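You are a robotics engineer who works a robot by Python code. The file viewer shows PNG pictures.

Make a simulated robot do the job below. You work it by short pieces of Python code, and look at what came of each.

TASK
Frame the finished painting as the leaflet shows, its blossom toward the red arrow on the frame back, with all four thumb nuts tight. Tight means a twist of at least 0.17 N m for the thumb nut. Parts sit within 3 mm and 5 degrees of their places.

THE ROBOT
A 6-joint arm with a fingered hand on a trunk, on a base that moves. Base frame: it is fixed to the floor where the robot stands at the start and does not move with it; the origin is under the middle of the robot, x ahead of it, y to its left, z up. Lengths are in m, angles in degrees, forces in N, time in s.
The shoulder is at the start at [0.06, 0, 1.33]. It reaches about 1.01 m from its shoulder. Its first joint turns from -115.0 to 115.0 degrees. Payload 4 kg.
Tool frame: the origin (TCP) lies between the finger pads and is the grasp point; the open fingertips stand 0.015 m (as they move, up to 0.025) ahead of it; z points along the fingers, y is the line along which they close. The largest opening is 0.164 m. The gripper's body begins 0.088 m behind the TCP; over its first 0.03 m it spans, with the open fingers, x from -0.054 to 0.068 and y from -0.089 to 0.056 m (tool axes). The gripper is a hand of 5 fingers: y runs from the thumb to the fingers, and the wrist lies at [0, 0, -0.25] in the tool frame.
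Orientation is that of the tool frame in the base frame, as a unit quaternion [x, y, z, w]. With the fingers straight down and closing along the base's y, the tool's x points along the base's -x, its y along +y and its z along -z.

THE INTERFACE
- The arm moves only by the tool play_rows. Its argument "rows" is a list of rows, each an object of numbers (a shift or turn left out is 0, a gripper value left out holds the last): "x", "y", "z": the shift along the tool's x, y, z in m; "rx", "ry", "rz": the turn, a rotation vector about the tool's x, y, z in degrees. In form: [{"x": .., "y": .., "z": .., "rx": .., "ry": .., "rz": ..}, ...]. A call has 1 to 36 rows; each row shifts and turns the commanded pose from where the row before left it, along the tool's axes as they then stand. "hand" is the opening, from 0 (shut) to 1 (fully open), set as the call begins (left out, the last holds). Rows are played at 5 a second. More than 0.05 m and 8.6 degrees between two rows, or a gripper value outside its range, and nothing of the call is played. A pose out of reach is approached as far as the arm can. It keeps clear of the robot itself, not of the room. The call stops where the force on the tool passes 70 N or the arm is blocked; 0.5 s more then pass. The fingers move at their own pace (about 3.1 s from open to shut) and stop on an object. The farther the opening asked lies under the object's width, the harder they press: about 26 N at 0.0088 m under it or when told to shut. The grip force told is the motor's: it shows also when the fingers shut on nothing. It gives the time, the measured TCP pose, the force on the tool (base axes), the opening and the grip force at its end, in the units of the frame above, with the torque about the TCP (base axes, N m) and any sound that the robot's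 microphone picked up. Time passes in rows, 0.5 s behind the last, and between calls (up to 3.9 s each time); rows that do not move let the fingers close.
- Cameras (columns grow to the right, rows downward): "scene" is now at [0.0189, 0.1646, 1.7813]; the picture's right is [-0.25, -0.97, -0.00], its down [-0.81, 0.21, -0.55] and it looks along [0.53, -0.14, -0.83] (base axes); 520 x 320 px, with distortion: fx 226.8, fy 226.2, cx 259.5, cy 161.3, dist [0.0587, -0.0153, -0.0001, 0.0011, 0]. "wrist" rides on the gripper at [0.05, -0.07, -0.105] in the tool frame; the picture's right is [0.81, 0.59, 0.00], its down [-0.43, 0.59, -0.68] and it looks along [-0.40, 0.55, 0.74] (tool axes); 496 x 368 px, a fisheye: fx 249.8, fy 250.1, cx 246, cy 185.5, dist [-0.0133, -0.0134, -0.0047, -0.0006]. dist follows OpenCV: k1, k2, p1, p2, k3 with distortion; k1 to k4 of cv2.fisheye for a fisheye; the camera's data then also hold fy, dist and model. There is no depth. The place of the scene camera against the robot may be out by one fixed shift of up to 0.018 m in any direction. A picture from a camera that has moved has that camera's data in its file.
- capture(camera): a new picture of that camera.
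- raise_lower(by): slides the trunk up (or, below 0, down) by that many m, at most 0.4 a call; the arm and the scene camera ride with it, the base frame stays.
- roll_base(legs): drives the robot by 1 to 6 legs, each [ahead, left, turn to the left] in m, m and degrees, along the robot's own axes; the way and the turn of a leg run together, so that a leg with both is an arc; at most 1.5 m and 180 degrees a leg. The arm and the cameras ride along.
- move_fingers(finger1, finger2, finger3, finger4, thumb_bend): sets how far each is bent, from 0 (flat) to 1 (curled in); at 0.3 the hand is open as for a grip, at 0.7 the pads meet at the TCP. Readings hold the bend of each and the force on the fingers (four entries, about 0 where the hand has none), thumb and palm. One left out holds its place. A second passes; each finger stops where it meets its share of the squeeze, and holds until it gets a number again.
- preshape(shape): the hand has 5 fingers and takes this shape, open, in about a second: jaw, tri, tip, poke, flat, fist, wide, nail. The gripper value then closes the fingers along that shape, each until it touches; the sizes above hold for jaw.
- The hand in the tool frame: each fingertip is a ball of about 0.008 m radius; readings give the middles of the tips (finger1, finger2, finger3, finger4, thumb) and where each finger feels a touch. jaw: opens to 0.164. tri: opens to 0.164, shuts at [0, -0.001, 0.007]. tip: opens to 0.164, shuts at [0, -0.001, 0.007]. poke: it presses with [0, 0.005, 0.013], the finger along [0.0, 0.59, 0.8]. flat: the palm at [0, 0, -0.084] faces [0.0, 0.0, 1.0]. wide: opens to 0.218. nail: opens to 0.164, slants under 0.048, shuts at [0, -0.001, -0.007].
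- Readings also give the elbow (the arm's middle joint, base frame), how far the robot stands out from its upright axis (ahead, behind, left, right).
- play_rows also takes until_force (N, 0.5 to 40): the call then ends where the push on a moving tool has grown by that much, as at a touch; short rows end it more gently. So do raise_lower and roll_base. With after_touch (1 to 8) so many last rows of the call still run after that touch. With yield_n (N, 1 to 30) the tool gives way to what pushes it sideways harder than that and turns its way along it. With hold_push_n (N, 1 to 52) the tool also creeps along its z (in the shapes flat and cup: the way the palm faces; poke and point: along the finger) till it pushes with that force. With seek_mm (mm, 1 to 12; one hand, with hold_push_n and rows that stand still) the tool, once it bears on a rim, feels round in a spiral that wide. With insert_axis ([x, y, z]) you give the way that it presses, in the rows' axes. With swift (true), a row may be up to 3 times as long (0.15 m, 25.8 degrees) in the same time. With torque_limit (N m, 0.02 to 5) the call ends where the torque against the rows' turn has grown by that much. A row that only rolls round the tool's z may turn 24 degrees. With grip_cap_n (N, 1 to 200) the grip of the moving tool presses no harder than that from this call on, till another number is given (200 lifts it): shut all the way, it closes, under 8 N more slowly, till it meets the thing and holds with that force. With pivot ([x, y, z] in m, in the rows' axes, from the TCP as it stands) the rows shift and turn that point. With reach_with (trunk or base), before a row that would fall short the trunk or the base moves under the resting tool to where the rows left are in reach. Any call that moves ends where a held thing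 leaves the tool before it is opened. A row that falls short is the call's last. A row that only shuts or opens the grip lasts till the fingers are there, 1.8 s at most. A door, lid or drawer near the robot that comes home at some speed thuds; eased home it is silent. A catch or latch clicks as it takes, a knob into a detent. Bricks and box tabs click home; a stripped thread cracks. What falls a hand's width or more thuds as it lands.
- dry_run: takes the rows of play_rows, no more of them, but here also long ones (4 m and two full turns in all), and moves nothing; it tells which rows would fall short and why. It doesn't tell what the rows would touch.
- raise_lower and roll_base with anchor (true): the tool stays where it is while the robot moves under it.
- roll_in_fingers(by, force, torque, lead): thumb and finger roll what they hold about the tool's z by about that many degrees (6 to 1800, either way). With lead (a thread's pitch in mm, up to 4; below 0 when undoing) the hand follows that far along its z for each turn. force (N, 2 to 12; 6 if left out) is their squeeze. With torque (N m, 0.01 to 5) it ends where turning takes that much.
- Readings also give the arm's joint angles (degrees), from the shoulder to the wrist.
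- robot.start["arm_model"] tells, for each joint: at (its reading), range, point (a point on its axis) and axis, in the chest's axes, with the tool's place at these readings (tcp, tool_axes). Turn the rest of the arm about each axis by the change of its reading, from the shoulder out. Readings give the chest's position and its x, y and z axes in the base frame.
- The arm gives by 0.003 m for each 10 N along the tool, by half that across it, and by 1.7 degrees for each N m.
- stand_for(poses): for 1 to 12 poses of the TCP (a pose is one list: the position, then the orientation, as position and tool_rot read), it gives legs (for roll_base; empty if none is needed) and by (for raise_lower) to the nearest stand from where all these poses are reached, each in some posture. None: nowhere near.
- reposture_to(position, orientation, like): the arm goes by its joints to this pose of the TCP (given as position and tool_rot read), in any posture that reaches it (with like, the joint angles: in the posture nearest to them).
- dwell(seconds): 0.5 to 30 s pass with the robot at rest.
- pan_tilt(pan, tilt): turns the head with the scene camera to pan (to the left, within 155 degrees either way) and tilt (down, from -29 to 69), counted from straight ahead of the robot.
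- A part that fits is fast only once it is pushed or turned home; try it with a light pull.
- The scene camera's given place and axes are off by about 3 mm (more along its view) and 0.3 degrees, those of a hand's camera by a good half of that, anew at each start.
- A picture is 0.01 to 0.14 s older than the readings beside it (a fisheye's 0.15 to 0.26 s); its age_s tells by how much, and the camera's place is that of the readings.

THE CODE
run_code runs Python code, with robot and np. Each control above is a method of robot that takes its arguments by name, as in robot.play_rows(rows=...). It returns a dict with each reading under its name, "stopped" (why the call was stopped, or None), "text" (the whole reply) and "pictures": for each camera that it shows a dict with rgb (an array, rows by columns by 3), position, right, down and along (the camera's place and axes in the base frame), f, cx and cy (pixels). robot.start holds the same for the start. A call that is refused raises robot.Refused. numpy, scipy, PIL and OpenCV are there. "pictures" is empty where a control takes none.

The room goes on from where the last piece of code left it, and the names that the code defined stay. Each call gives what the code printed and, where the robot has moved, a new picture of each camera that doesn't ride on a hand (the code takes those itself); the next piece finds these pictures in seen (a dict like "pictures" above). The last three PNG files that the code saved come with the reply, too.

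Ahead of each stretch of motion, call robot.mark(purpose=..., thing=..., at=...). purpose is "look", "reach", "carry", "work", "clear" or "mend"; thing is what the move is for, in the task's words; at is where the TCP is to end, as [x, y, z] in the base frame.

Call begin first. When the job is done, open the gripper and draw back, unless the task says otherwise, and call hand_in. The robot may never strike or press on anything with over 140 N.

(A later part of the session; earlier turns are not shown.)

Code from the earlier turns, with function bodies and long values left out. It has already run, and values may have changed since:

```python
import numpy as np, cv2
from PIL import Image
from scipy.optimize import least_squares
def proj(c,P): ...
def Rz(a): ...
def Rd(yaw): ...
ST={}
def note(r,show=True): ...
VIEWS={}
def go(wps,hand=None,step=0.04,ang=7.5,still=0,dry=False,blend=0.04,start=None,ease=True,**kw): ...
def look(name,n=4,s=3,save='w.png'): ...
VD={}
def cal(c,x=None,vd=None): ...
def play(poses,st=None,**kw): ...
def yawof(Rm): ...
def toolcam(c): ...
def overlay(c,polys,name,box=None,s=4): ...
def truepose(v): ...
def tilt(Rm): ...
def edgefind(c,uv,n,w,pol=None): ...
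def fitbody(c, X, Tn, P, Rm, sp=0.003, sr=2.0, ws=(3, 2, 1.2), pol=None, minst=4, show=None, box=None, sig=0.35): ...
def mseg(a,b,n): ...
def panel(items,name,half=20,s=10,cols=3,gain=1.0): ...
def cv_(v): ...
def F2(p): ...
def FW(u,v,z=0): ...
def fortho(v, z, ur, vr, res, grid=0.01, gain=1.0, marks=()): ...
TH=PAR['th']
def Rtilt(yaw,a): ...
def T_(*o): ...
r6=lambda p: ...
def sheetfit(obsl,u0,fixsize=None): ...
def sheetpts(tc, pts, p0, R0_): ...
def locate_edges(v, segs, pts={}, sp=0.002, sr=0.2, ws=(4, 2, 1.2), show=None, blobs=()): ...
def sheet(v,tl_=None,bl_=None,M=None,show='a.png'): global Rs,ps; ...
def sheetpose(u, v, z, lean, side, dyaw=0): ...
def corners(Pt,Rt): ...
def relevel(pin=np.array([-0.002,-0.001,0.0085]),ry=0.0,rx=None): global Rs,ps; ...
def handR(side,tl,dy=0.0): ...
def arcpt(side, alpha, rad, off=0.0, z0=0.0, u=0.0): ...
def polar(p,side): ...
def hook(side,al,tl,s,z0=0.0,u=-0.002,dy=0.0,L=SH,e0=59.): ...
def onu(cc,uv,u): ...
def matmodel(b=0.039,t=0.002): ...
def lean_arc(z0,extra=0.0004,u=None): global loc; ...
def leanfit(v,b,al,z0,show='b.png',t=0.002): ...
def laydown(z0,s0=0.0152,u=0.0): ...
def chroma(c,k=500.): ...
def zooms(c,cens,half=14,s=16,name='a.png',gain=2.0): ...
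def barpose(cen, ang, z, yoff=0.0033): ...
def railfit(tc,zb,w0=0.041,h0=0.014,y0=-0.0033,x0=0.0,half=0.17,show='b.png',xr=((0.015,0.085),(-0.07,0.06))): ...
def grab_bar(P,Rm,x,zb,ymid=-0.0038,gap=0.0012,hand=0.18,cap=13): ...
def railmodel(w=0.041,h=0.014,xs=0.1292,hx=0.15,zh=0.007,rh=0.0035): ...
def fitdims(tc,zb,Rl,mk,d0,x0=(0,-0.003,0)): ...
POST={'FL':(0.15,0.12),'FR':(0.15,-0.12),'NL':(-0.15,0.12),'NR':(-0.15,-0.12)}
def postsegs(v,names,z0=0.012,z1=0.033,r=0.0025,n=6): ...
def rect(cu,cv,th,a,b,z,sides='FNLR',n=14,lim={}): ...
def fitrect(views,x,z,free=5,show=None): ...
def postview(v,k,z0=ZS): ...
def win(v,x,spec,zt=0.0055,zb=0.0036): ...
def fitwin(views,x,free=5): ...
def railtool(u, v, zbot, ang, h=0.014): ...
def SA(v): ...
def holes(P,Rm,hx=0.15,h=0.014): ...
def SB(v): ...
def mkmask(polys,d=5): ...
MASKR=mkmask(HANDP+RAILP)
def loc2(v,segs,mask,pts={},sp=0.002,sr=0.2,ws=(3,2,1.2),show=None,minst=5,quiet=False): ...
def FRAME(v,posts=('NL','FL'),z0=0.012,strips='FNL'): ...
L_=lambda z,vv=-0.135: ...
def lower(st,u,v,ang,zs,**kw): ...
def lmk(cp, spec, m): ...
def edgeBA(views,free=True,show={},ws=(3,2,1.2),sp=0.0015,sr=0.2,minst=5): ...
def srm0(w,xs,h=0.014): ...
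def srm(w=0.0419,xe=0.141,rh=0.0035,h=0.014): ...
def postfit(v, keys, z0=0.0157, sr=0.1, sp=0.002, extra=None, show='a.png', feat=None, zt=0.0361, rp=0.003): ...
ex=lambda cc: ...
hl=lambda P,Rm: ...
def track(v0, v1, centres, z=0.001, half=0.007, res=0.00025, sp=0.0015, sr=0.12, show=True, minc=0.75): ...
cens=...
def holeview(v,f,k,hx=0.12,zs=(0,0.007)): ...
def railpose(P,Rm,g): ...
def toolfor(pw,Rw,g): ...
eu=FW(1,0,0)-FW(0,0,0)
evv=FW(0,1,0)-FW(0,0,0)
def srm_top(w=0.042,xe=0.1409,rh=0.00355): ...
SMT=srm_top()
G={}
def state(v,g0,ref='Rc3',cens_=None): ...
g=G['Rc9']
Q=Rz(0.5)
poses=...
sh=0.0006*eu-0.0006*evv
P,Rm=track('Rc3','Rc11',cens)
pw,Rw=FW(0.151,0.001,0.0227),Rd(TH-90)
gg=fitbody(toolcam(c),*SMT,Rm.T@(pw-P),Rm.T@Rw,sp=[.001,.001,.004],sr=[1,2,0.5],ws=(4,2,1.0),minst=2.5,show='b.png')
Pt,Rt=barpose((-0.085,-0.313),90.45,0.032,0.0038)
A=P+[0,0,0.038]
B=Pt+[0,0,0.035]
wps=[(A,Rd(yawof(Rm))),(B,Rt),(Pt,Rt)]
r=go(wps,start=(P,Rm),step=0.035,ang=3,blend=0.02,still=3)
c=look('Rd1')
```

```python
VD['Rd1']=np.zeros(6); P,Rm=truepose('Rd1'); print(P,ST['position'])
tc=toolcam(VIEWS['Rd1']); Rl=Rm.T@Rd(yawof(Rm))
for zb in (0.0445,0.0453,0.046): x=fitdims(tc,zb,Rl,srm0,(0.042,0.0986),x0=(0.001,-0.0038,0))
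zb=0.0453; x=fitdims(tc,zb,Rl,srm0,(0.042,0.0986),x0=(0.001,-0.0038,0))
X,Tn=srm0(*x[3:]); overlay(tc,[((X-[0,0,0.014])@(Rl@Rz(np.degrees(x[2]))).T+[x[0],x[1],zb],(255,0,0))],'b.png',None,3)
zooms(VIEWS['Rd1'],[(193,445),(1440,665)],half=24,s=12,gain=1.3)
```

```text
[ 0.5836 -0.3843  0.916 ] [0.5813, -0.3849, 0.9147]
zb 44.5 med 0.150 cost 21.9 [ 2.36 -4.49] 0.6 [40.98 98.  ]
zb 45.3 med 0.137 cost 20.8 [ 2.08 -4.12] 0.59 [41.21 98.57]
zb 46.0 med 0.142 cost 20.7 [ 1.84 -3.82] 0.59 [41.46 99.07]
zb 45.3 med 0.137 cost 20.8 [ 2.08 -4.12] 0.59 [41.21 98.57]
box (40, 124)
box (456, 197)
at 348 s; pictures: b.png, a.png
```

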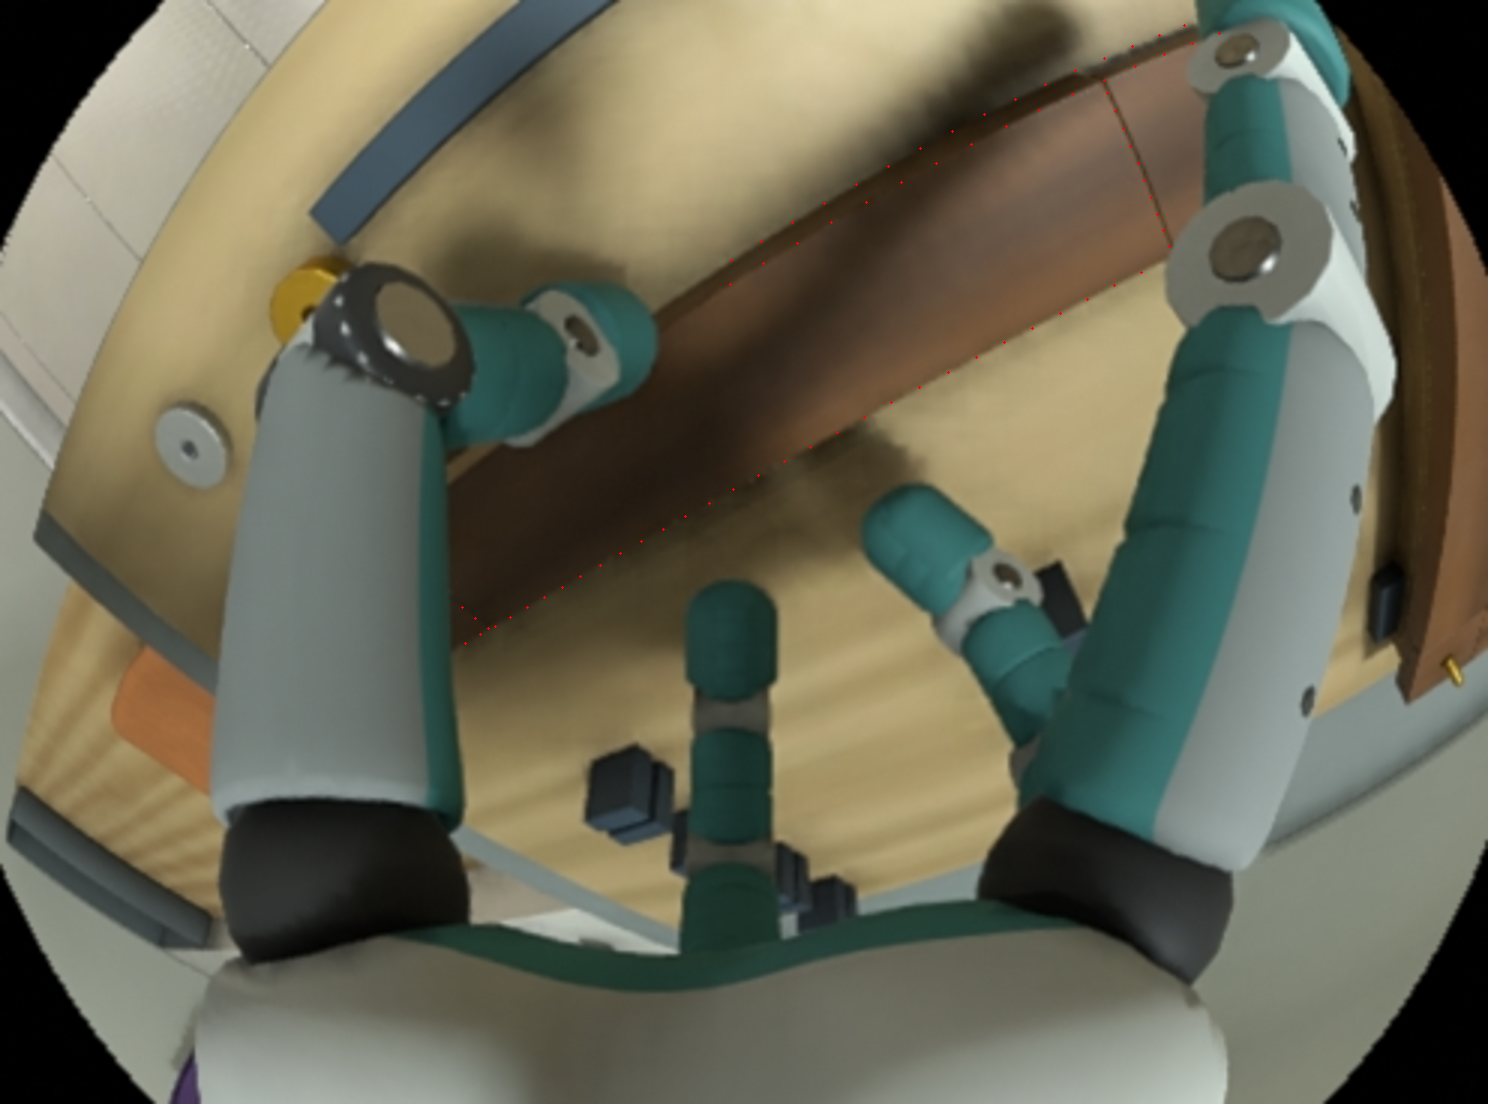

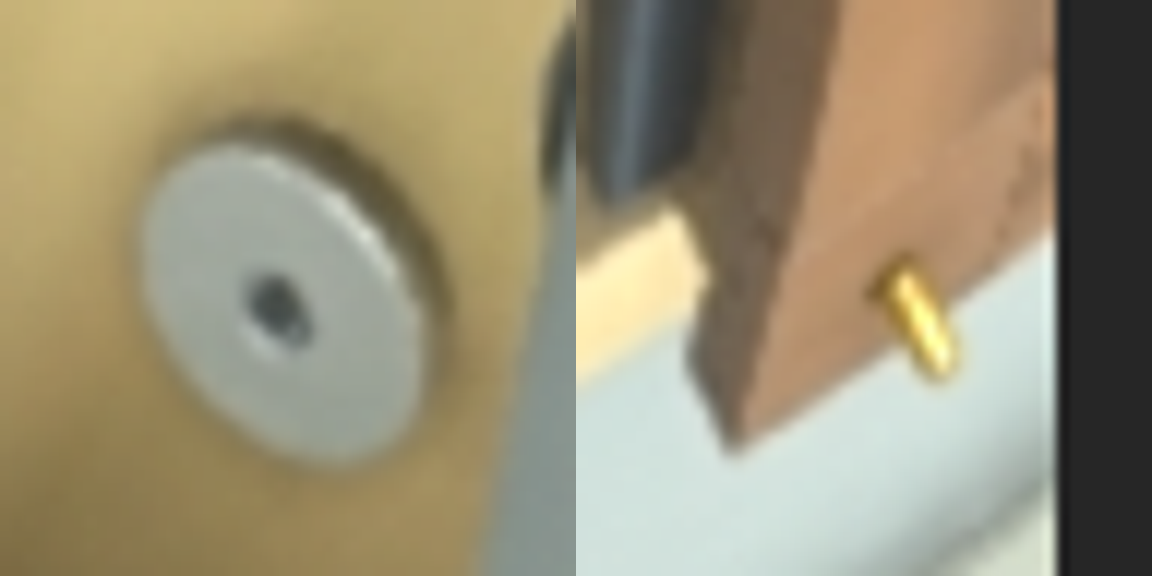

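```python
r=grab_bar(P,Rm,[x[1],x[2],0,0,x[0]],zb)
c=look('Rd2'); VD['Rd2']=np.zeros(6); P,Rm=truepose('Rd2'); print(P)
tc=toolcam(c); Rl=Rm.T@Rd(yawof(Rm))
for zb in (0.0145,0.0155,0.0165): x=fitdims(tc,zb,Rl,srm,(0.0419,0.141,0.0035),x0=(0,-0.003,0))
```

```text
t=350.0 P [0.5813, -0.3828, 0.8854] z [-0.006 -0.    -1.   ] y [ 0.988  0.152 -0.006] F [-0.6, 0.6, -0.7] T [-0.01, 0.01, 0.01] w 0.0552 g 0.1 stop None
   > joints allow a turn about the tool's z of: [190.0, -160.0]
   cam-TCP [ 0.5826 -0.3812  0.8872] err mm [-0.2  1.1  0.8] deg [-0.05  0.3   0.1 ]
t=351.7 P [0.5811, -0.3829, 0.8851] z [-0.006 -0.    -1.   ] y [ 0.988  0.152 -0.006] F [0.4, -0.1, -0.4] T [-0.03, -0.01, 0.01] w 0.045 g 12.7 stop None
   > mean force: [-0.02, -0.08, 0.01]
   > touch: [[0.0939, -0.0233, 0.002], [0.0164, 0.019, 0.006], [-0.0156, 0.0172, 0.0064], [-0.0923, -0.0239, 0.0011], [0.0001, -0.0241, 0.0054]]
   > joints allow a turn about the tool's z of: [190.0, -160.0]
[0.22, 0.6, 0.6, 0.23, 0.59] [[0.0949, -0.032, 0.0021], [0.016, 0.0243, 0.0052], [-0.0156, 0.0236, 0.0062], [-0.094, -0.031, 0.003], [0.0007, -0.0289, 0.0055]] [0.8, 6.5, 6.3, 0.8, 11.5, 0.0]
[ 0.5824 -0.3812  0.8869]
zb 14.5 med 0.100 cost 16.4 [-0.75 -3.13] -0.59 [ 41.17 140.42   3.49]
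zb 15.5 med 0.092 cost 17.8 [-0.1  -2.57] -0.57 [ 41.61 140.61   3.53]
zb 16.5 med 0.102 cost 16.2 [ 0.54 -2.  ] -0.56 [ 42.03 140.81   3.56]
at 352 s; pictures: scene, w.png
```

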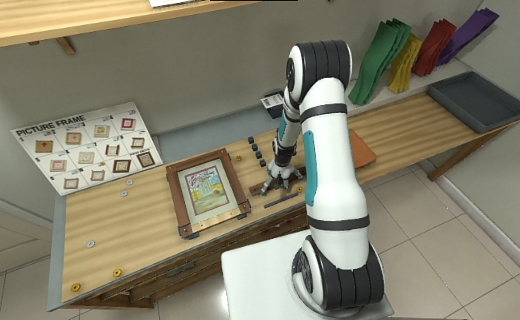

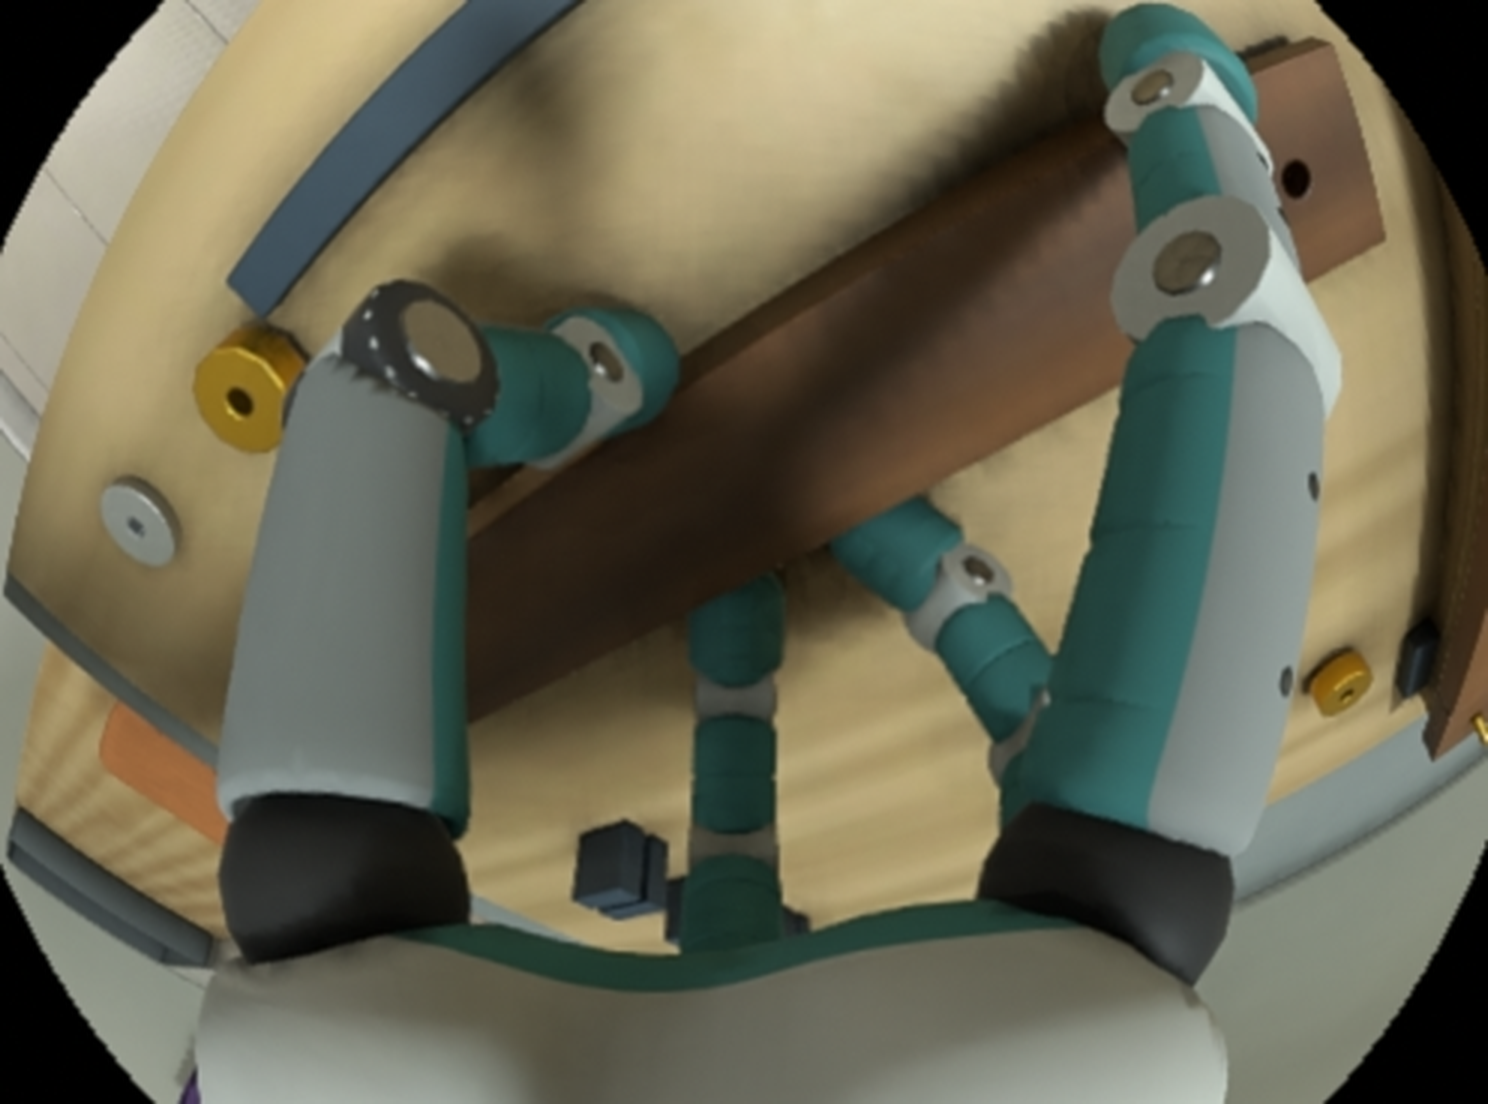

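```python
zb=0.0162; x=fitdims(tc,zb,Rl,srm,(0.0419,0.141,0.0035),x0=(0,-0.003,0))
pr=np.array([x[0],x[1],zb-0.014]); Rb=Rl@Rz(np.degrees(x[2]))
G['Rd2']=fitbody(tc,*SMT,pr,Rb,sp=[.0005,.0004,.001],sr=[0.4,2,1],ws=(2,1.5,1.0),minst=2.5)
Pt,Rt=railtool(-0.200,-0.022,0.040,90)
robot.mark(purpose='carry',thing='second short dark rail',at=[float(a) for a in railtool(-0.15,0,0.0087,90)[0]])
A=P+[0,0,0.015]; B=P+[0,0,0.065]; C,Rc=railtool(-0.198,-0.08,0.052,90)
wps=[(A,Rm),(B,Rm),(C,Rc),(Pt,Rt)]
go(wps,start=(P,Rm),step=0.022,ang=6,blend=0.02,dry=True)
r=go(wps,start=(P,Rm),step=0.022,ang=6,blend=0.02,still=3)
print(r['bend'],r['fingertips'],r['finger forces'])
c=look('Rd3',n=6)
G['Rd3']=fitbody(toolcam(c),*SMT,pr,Rb,sp=[.0005,.0004,.001],sr=[0.4,2,1],ws=(3,1.5,1.0),minst=2.5)
```

```text
zb 16.2 med 0.093 cost 16.2 [ 0.35 -2.16] -0.57 [ 41.9  140.74   3.55]
fit n=69/70 med|e| 0.07 px; P [ 0.0007 -0.0025  0.0021] rot [-0.15 -0.29  0.24] sd mm [0.28 0.21 0.36] deg [0.28 0.14 0.09]
20 rows every row is in reach
fingertips at the last pose, as now bent (base frame): [[0.379, -0.025, 0.935], [0.444, -0.095, 0.931], [0.448, -0.126, 0.931], [0.404, -0.211, 0.934], [0.394, -0.117, 0.931]]
t=356.5 P [0.4217, -0.1125, 0.9367] z [-0.001 -0.002 -1.   ] y [ 0.991  0.131 -0.002] F [0.4, -0.1, -1.0] T [-0.03, 0.03, 0.01] w 0.0446 g 12.7 stop None
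   > mean force: [-0.32, 0.08, -1.3]
   > touch: [[0.088, -0.0236, 0.0024], [0.0168, 0.018, 0.006], [-0.0167, 0.0183, 0.0058], [-0.0891, -0.0232, 0.0013], [0.0001, -0.0237, 0.006]]
   > joints allow a turn about the tool's z of: [140.0, -200.0]
   cam-TCP [ 0.4222 -0.1119  0.9378] err mm [-1.   0.2 -0.9] deg [-0.05 -0.3  -0.15]
[0.26, 0.6, 0.6, 0.26, 0.59] [[0.0892, -0.0303, 0.0035], [0.0177, 0.0235, 0.0059], [-0.017, 0.0237, 0.006], [-0.0899, -0.0309, 0.0045], [0.0007, -0.0289, 0.0055]] [1.9, 7.7, 7.7, 1.6, 12.1, 0.1]
fit n=70/70 med|e| 0.08 px; P [ 0.0005 -0.0023  0.0023] rot [ 0.08 -0.22  0.39] sd mm [0.27 0.2  0.33] deg [0.26 0.14 0.09]
at 357 s; pictures: scene, w.png
```

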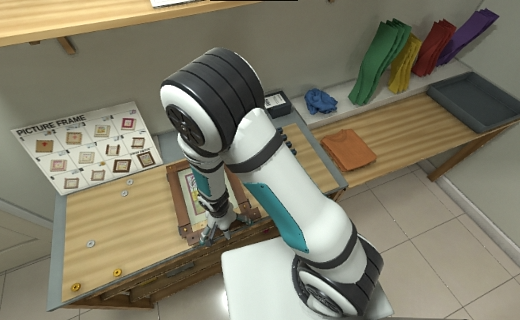

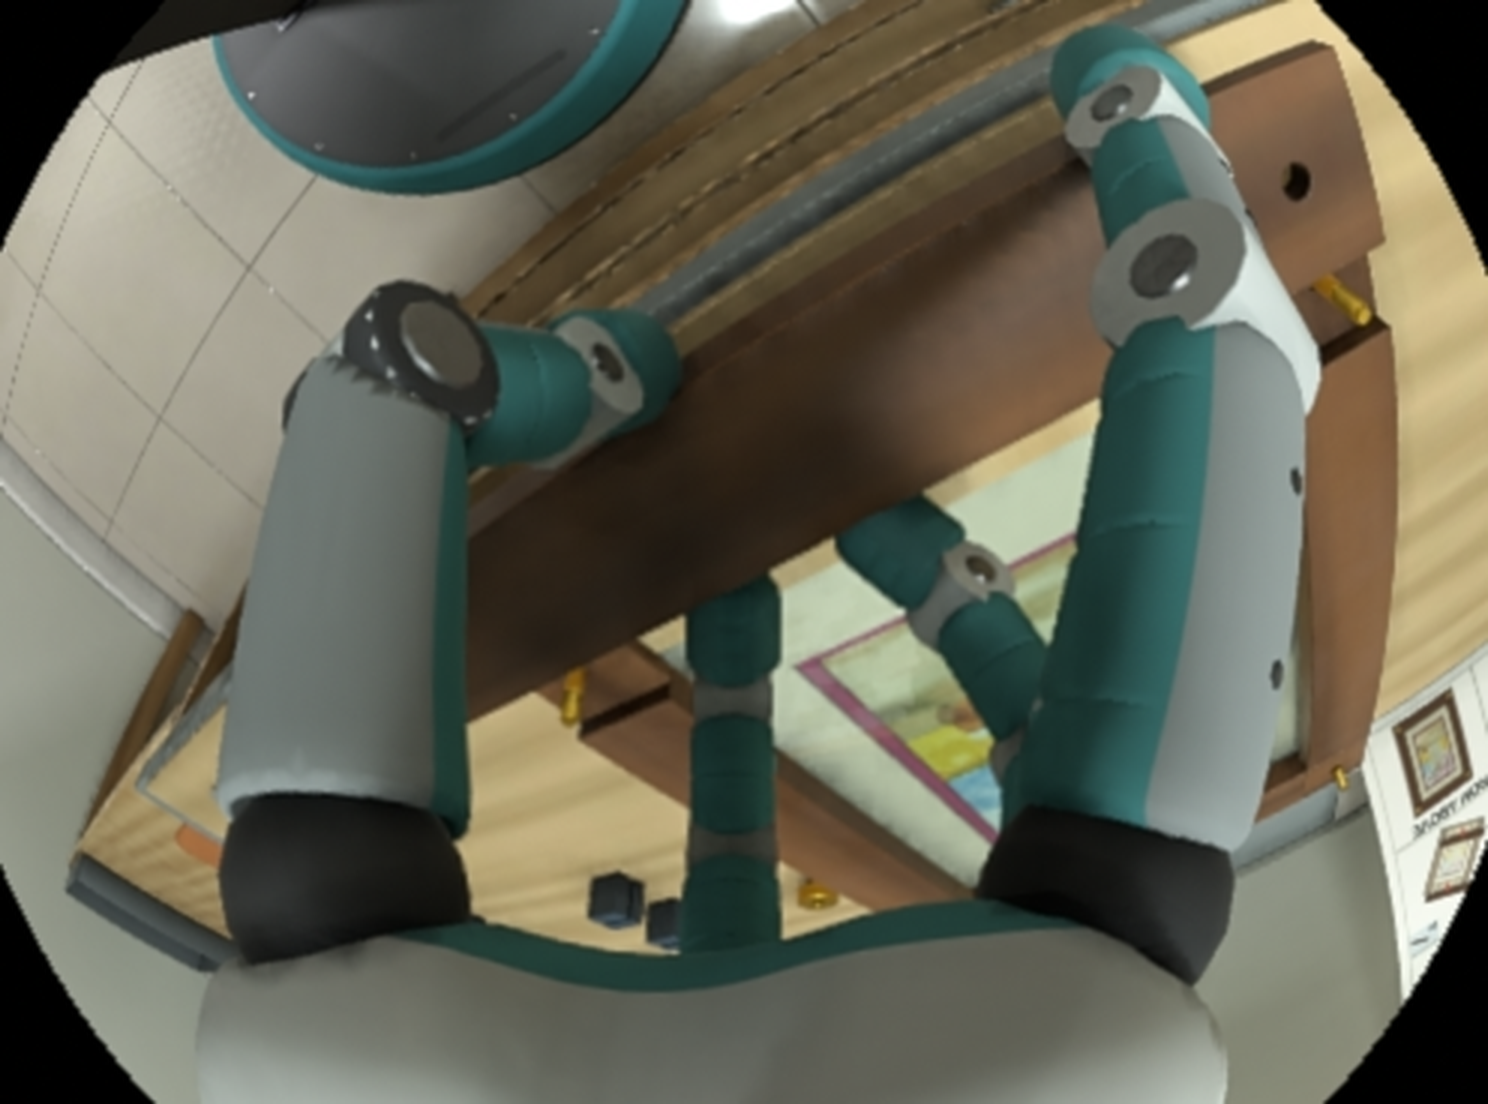

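```python
VD['Rd3']=np.zeros(6)
P,Rm=postfit('Rd3',['NL','NR'],sr=0.1)
```

```text
[('NL', -0.2, 6.1), ('NL', -0.13, 6.8), ('NL', 0.12, 7.2), ('NL', 0.05, 7.4), ('NL', 0.05, 7.6), ('NL', 0.12, 7.8), ('NR', 0.01, 6.2), ('NR', 0.01, 7.2), ('NR', -0.05, 7.6), ('NR', 0.08, 7.4), ('NR', -0.11, 7.8), ('NR', 0.08, 8.1)] []
vd [ 0.4 -1.  -0. ] [-0.   -0.   -0.01] sd [0.28 0.49 2.  ] pose [-0.1986 -0.023   0.0553] yaw-TH -90.73 [-0.09  0.01]
at 357 s; pictures: a.png
```

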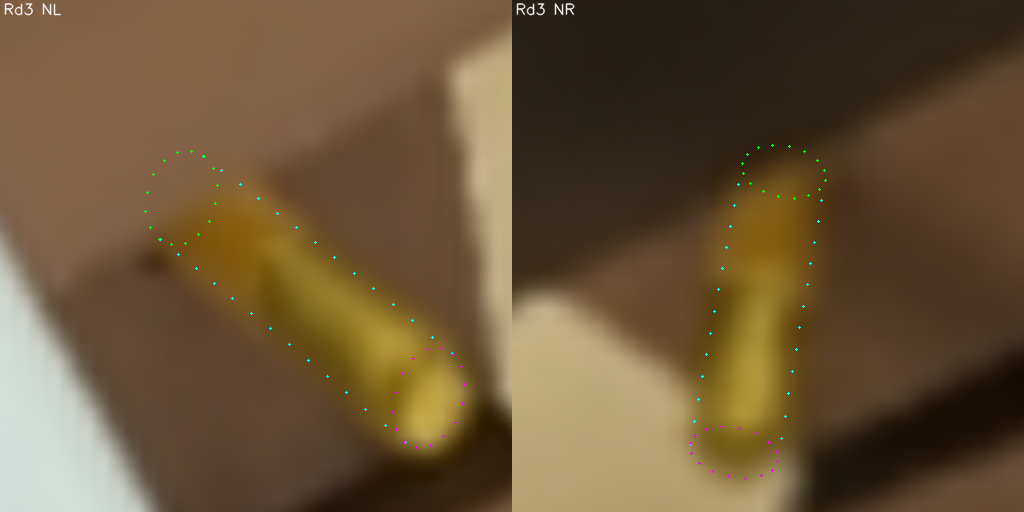

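```python
cc=cv_('Rd3')
tops={'NL':proj(cc,FW(*POST['NL'],0.022))[0]+(np.array([430,404])-256)/16,'NR':proj(cc,FW(*POST['NR'],0.022))[0]+(np.array([741-512,455])-256)/16}
P,Rm=postfit('Rd3',['NL','NR'],sr=0.1,extra=ex,show=None)
pr,Rb=G['Rd3']; print(hl(P,Rm))
# the last rail engaged 0.7 mm farther and 0.8 mm more left than these fits said
UB,VB=0.0006,0.0007
Pt,Rt=railtool(-0.15+UB,VB,0.0325,90)
A=railtool(-0.158,-0.002,0.036,90)[0]
r=go([(A,Rt),(Pt,Rt)],start=(P,Rm),step=0.012,ang=1,blend=0.004,still=3)
c=look('Rd4',n=6); VD['Rd4']=np.zeros(6)
A=fortho('Rd3',0.002,(-0.16,0.2),(-0.2,0.2),0.0005,grid=0.02); B=fortho('Rd4',0.002,(-0.16,0.2),(-0.2,0.2),0.0005,grid=0.02)
Image.fromarray(np.hstack([np.array(A),np.array(B)])).save('a.png')
```

```text
[('NL', -0.19, 6.1), ('NL', -0.07, 6.6), ('NL', 0.25, 7.2), ('NL', 0.12, 7.5), ('NL', 0.06, 7.6), ('NL', 0.18, 7.9), ('NR', -0.07, 6.4), ('NR', -0.07, 7.1), ('NR', -0.13, 7.5), ('NR', -0.07, 7.4), ('NR', -0.19, 7.9), ('NR', 0.06, 8.1)] [ 0.3 -0.5 -1.3 -0.1]
vd [ 0.2 -1.  -0.1] [-0.01 -0.01  0.  ] sd [0.27 0.47 0.32] pose [-0.1987 -0.0231  0.0552] yaw-TH -90.72 [-0.1  0. ]
[[-199.8   97.5   45.3]
 [-202.1 -142.5   46.6]]
t=358.6 P [0.4708, -0.0825, 0.9301] z [-0.002  0.004 -1.   ] y [ 0.99   0.138 -0.001] F [0.0, 0.0, -0.9] T [0.02, 0.02, 0.0] w 0.0446 g 13.1 stop None
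   > mean force: [0.02, 0.57, -0.97]
   > touch: [[0.0896, -0.0239, 0.0031], [0.0171, 0.0176, 0.0059], [-0.0169, 0.018, 0.0051], [-0.0888, -0.0237, 0.001], [0.0001, -0.0245, 0.0066]]
   > joints allow a turn about the tool's z of: [140.0, -200.0]
   cam-TCP [ 0.4709 -0.0819  0.9321] err mm [0.7 0.6 0.8] deg [ 0.09 -0.29 -0.07]
at 359 s; pictures: scene, w.png, a.png
```

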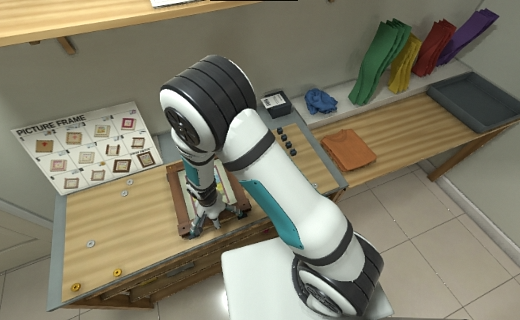

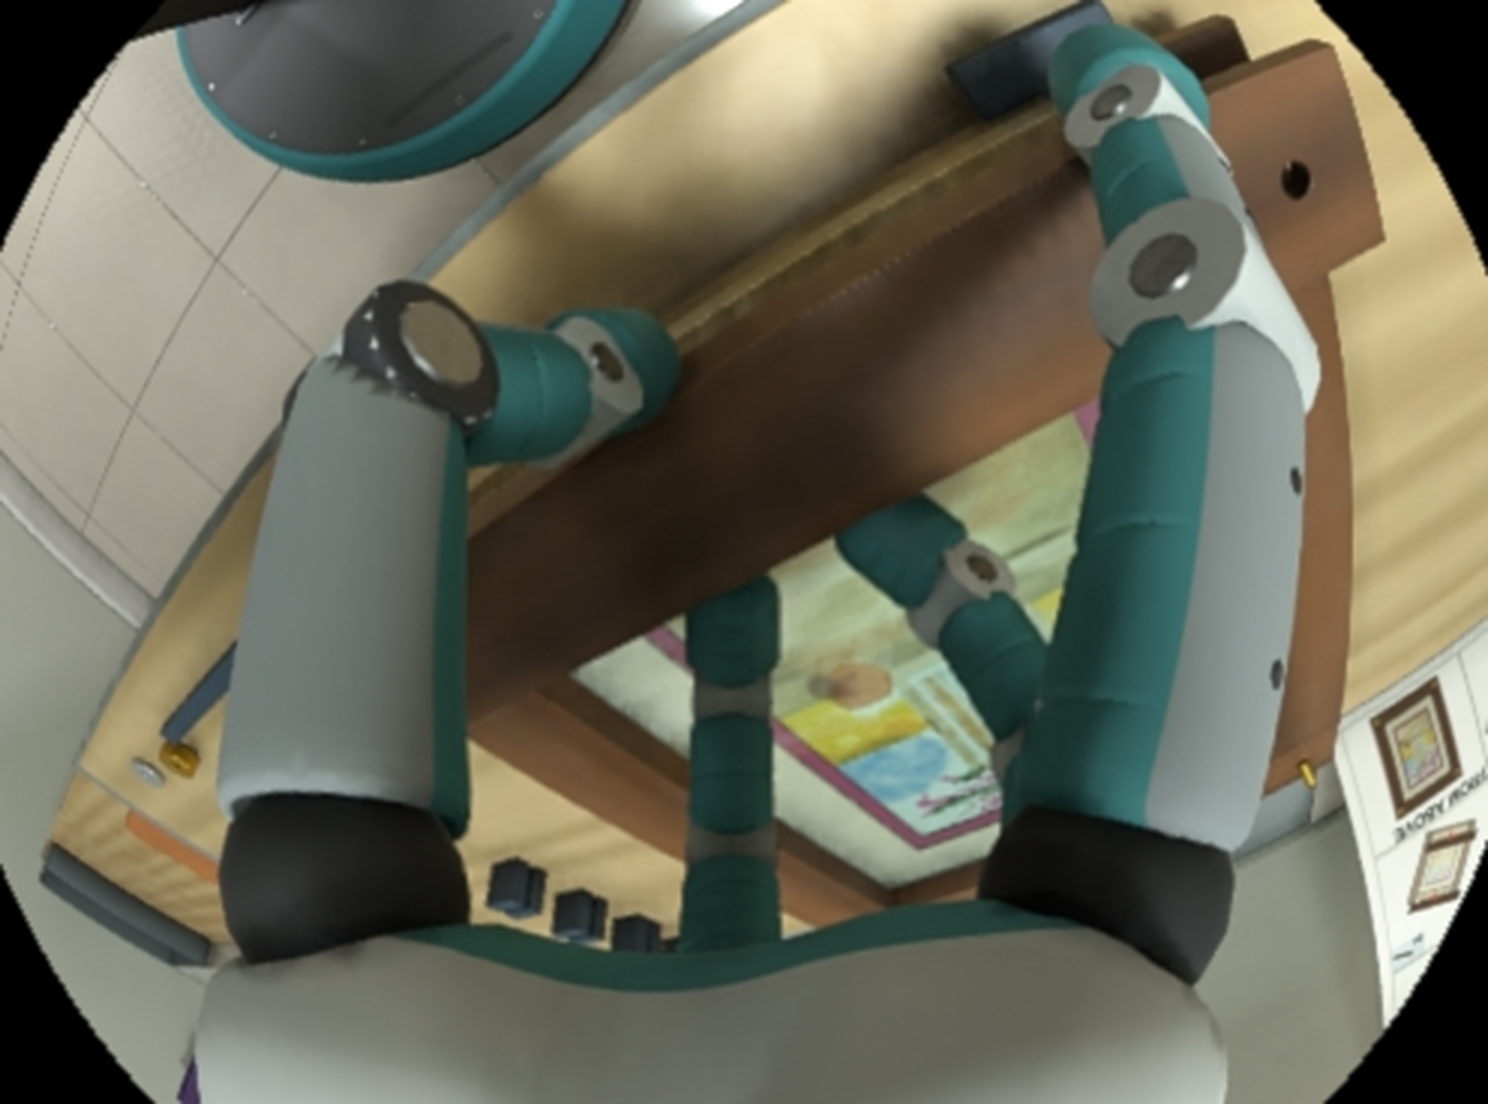

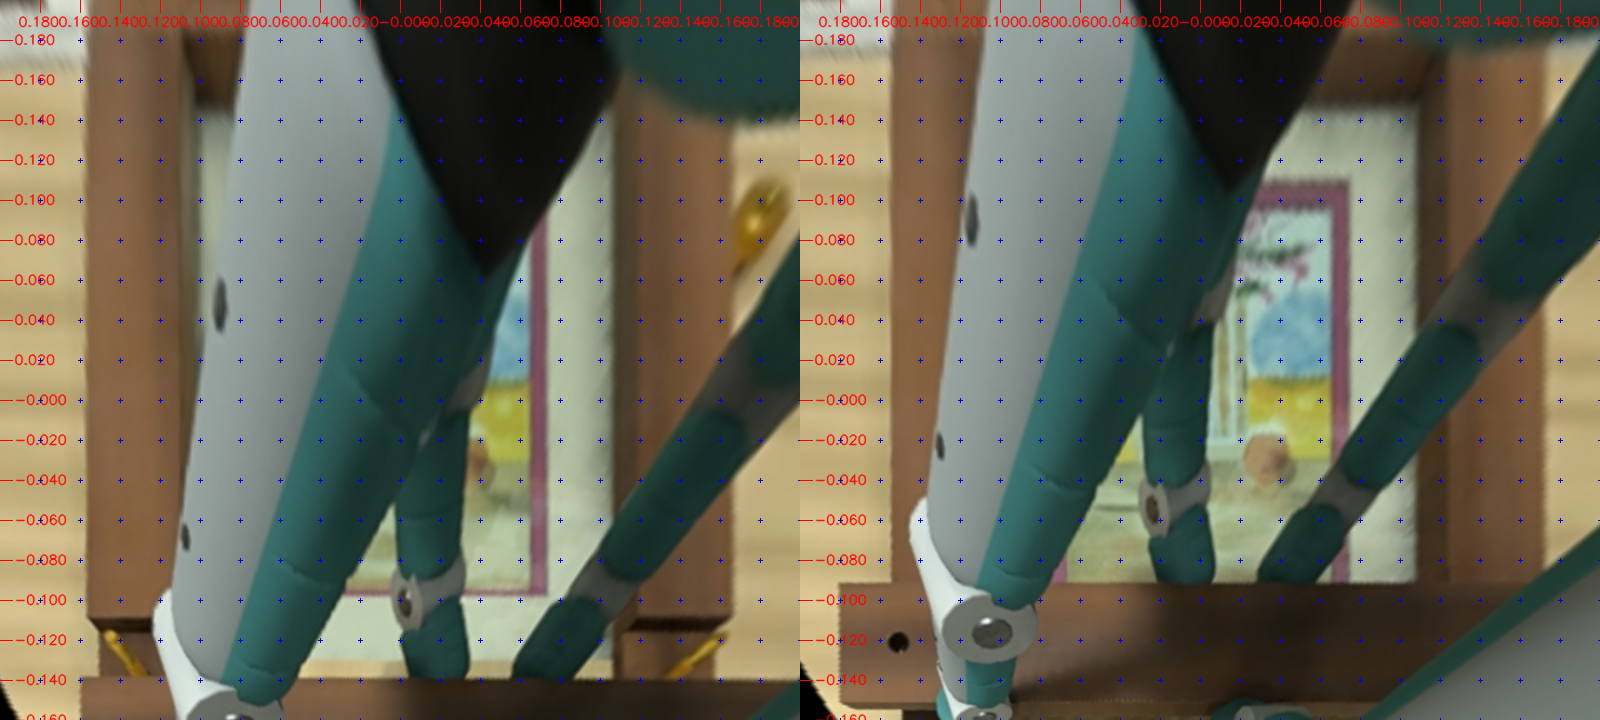

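```python
def edgeobs(cc,a,b,n,w=2.0,minst=4):
    X,Tn=mseg(FW(*a),FW(*b),n); uv=proj(cc,X); t=proj(cc,X+1e-4*Tn)-uv; t/=np.linalg.norm(t,axis=1)[:,None]; nn=np.stack([-t[:,1],t[:,0]],1)
    off,s_=edgefind(cc,uv,nn,w); return X,uv+off[:,None]*nn,nn,s_>minst
def edgemap(v,a,b,n,ax):
    # shift the two ends of an edge along axis ax till it matches view v
    a=np.array(a,float); b=np.array(b,float); cc=cv_(v)
    for w in (3,1.5):
        X,q,nn,ok=edgeobs(cc,a,b,n,w); e=np.eye(3)[ax]
        s=least_squares(lambda x:np.r_[(((proj(cc,mseg(FW(*(a+x[0]*e)),FW(*(b+x[1]*e)),n)[0])-q)*nn).sum(1))[ok]/0.3,(x[0]-x[1])/0.002],[0,0],loss='cauchy',x_scale=1e-3)
        a=a+s.x[0]*e; b=b+s.x[1]*e
    print(ok.sum(),(a*1e3).round(1),(b*1e3).round(1),'%.2f'%(np.median(np.abs(s.fun))*.3)); return a,b,n
E3=[edgemap('Rd3',(-0.11,0.141,0.0227),(0.08,0.141,0.0227),24,1),
    edgemap('Rd3',(-0.12,-0.141,0.0227),(-0.055,-0.141,0.0227),10,1),
    edgemap('Rd3',(-0.09,-0.0715,0.004),(0.05,-0.0715,0.004),16,1),
    edgemap('Rd3',(0.009,-0.063,0.001),(0.009,-0.048,0.001),6,0),
    edgemap('Rd3',(-0.03,-0.063,0.001),(-0.03,-0.048,0.001),6,0)]
def locE(v,E,pts=(),sp=0.0015,sr=0.12,show=None,mask=None):
    x=VD.get(v,np.zeros(6)).copy()
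    for w in (3,1.5,1.2):
        cc=cal(VIEWS[v],None,x); O=[]
        for a,b,n in E:
            X,q,nn,ok=edgeobs(cc,a,b,n,w)
            if mask is not None:
                ij=np.clip(np.round(q*3+1).astype(int),0,[1487,1103]); ok&=mask[ij[:,1],ij[:,0]]==0
            O.append((X[ok],q[ok],nn[ok]))
        res=lambda x:[((proj(cal(VIEWS[v],None,x),X)-q)*nn).sum(1) if len(X) else np.zeros(0) for X,q,nn in O]
        f=lambda x:np.r_[np.concatenate(res(x))/0.4,np.concatenate([(proj(cal(VIEWS[v],None,x),X)[0]-q)/0.25 for X,q in pts]) if len(pts) else [],x[:3]/sp,x[3:]/np.radians(sr)]
        s=least_squares(f,x,loss='cauchy',f_scale=1.5,x_scale=[1e-3]*3+[3e-3]*3); x=s.x
    VD[v]=x; P,Rm=truepose(v); sd=np.sqrt(np.diag(np.linalg.inv(s.jac.T@s.jac)))
    print([(len(e),round(float(np.median(e)),2)) for e in res(x) if len(e)],'vd',(x[:3]*1e3).round(1),np.degrees(x[3:]).round(2),'sd',(sd[:3]*1e3).round(2),'pose',F2(P).round(4),'yaw-TH %.2f'%(yawof(Rm)-TH),tilt(Rm))
    if show: overlay(cv_(v),[(np.concatenate([o[0] for o in O]),(255,0,0))],show,None,3)
    return P,Rm
G['Rd4']=fitbody(toolcam(VIEWS['Rd4']),*SMT,pr,Rb,sp=[.0005,.0004,.001],sr=[0.4,2,1],ws=(3,1.5,1.0),minst=2.5); pr,Rb=G['Rd4']
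VD['Rd4']=np.zeros(6); print('reported',hl(*truepose('Rd4')))
M3=MASKR.copy(); M3[290:800,1325:]=0
ext=lambda e,u0,u1,n:(e[0]+(e[1]-e[0])*(u0-e[0][0])/(e[1][0]-e[0][0]),e[0]+(e[1]-e[0])*(u1-e[0][0])/(e[1][0]-e[0][0]),n)
E4=[E3[0],ext(E3[1],-0.11,-0.03,10),ext(E3[2],-0.03,0.05,12),E3[3],E3[4]]
P,Rm=locE('Rd4',E4,show='b.png',mask=M3); print(hl(P,Rm))
```

```text
24 [-110.   140.2   22.7] [ 80.  140.8  22.7] 0.10
10 [-120.  -140.8   22.7] [ -55.  -141.1   22.7] 0.04
16 [-90.  -72.5   4. ] [ 50.  -72.1   4. ] 0.05
6 [ 11.9 -63.    1. ] [ 11.7 -48.    1. ] 0.05
6 [-28.2 -63.    1. ] [-28.8 -48.    1. ] 0.14
fit n=69/70 med|e| 0.09 px; P [ 0.0007 -0.0023  0.0023] rot [ 0.05 -0.02 -0.06] sd mm [0.27 0.19 0.33] deg [0.26 0.14 0.09]
reported [[-148.6  121.3   40.3]
 [-148.6 -118.7   40.1]]
[(23, 0.0), (8, 0.08), (9, -0.06), (6, -0.04), (5, 0.03)] vd [-0.4  0.1 -0.6] [-0.05  0.03  0.08] sd [0.43 0.58 0.38] pose [-0.1467  0.0007  0.0489] yaw-TH -90.17 [0.23 0.  ]
[[-149.1  121.5   39.5]
 [-148.8 -118.5   39.6]]
at 359 s; pictures: b.png
```

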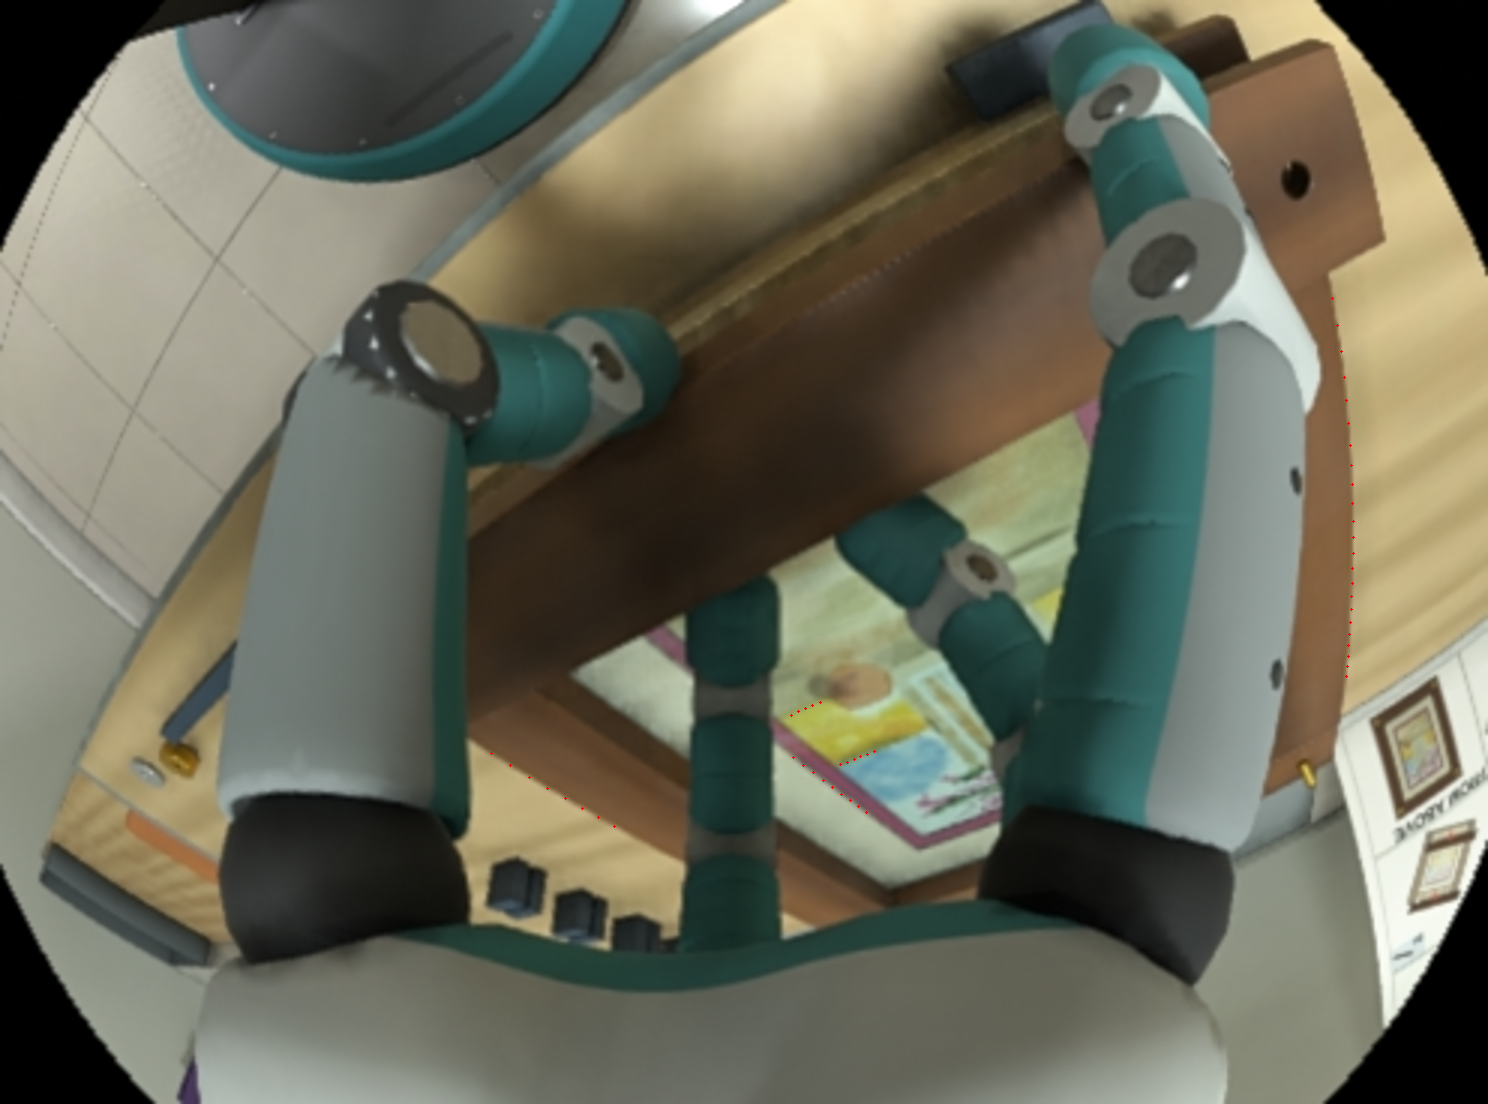

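```python
r=lower((P,Rm),-0.14925,0.00085,90,[0.0318,0.031,0.0302,0.0295,0.0287,0.028,0.027,0.026,0.025],until_force=3,still=2)
print(r['bend'],r['finger forces'])
def state2(v,g0):
    VD[v]=np.zeros(6); G[v]=fitbody(toolcam(VIEWS[v]),*SMT,g0[0],g0[1],sp=[.0005,.0004,.001],sr=[0.4,2,1],ws=(3,1.5,1.0),minst=2.5)
    P,Rm=locE(v,E4,mask=M3); print([(F2(P+Rm@(G[v][0]+G[v][1]@[s_*0.12,0,0.007]))*1e3).round(1) for s_ in (1,-1)]); return P,Rm
c=look('Rd5',n=8); P,Rm=state2('Rd5',G['Rd4'])
panel([holeview(v,G[v],'NL') for v in ('Rd4','Rd5')],'a.png',half=12,s=20,cols=2,gain=2.0)
```

```text
t=361.2 P [0.4703, -0.0837, 0.9237] z [-0.008  0.007 -1.   ] y [ 0.99   0.14  -0.007] F [-0.4, 0.3, -0.5] T [-0.02, -0.02, -0.03] w 0.046 g 12.8 stop None
   > mean force: [0.25, 0.46, -1.03]
   > touch: [[0.0898, -0.0234, 0.0025], [0.0161, 0.0186, 0.0046], [-0.0177, 0.0181, 0.0058], [-0.0892, -0.0236, 0.0015], [0.0001, -0.0238, 0.006]]
   > joints allow a turn about the tool's z of: [140.0, -200.0]
   cam-TCP [ 0.4723 -0.0815  0.9237] yaw -82.06
[0.26, 0.6, 0.6, 0.26, 0.59] [2.3, 8.3, 8.4, 1.9, 12.7, 0.0]
fit n=70/70 med|e| 0.12 px; P [ 0.0007 -0.0025  0.0022] rot [-0.44  0.09 -0.1 ] sd mm [0.29 0.22 0.39] deg [0.33 0.15 0.09]
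[(24, 0.02), (8, 0.05), (9, -0.04), (6, 0.03), (5, -0.08)] vd [-2.2 -1.  -0.6] [-0.08 -0.01  0.17] sd [0.46 0.71 0.39] pose [-0.1471  0.0002  0.0406] yaw-TH -90.14 [0.35 0.54]
[array([-150. ,  121. ,   31.9]), array([-149.2, -119. ,   30.8])]
at 361 s; pictures: scene, w.png, a.png
```

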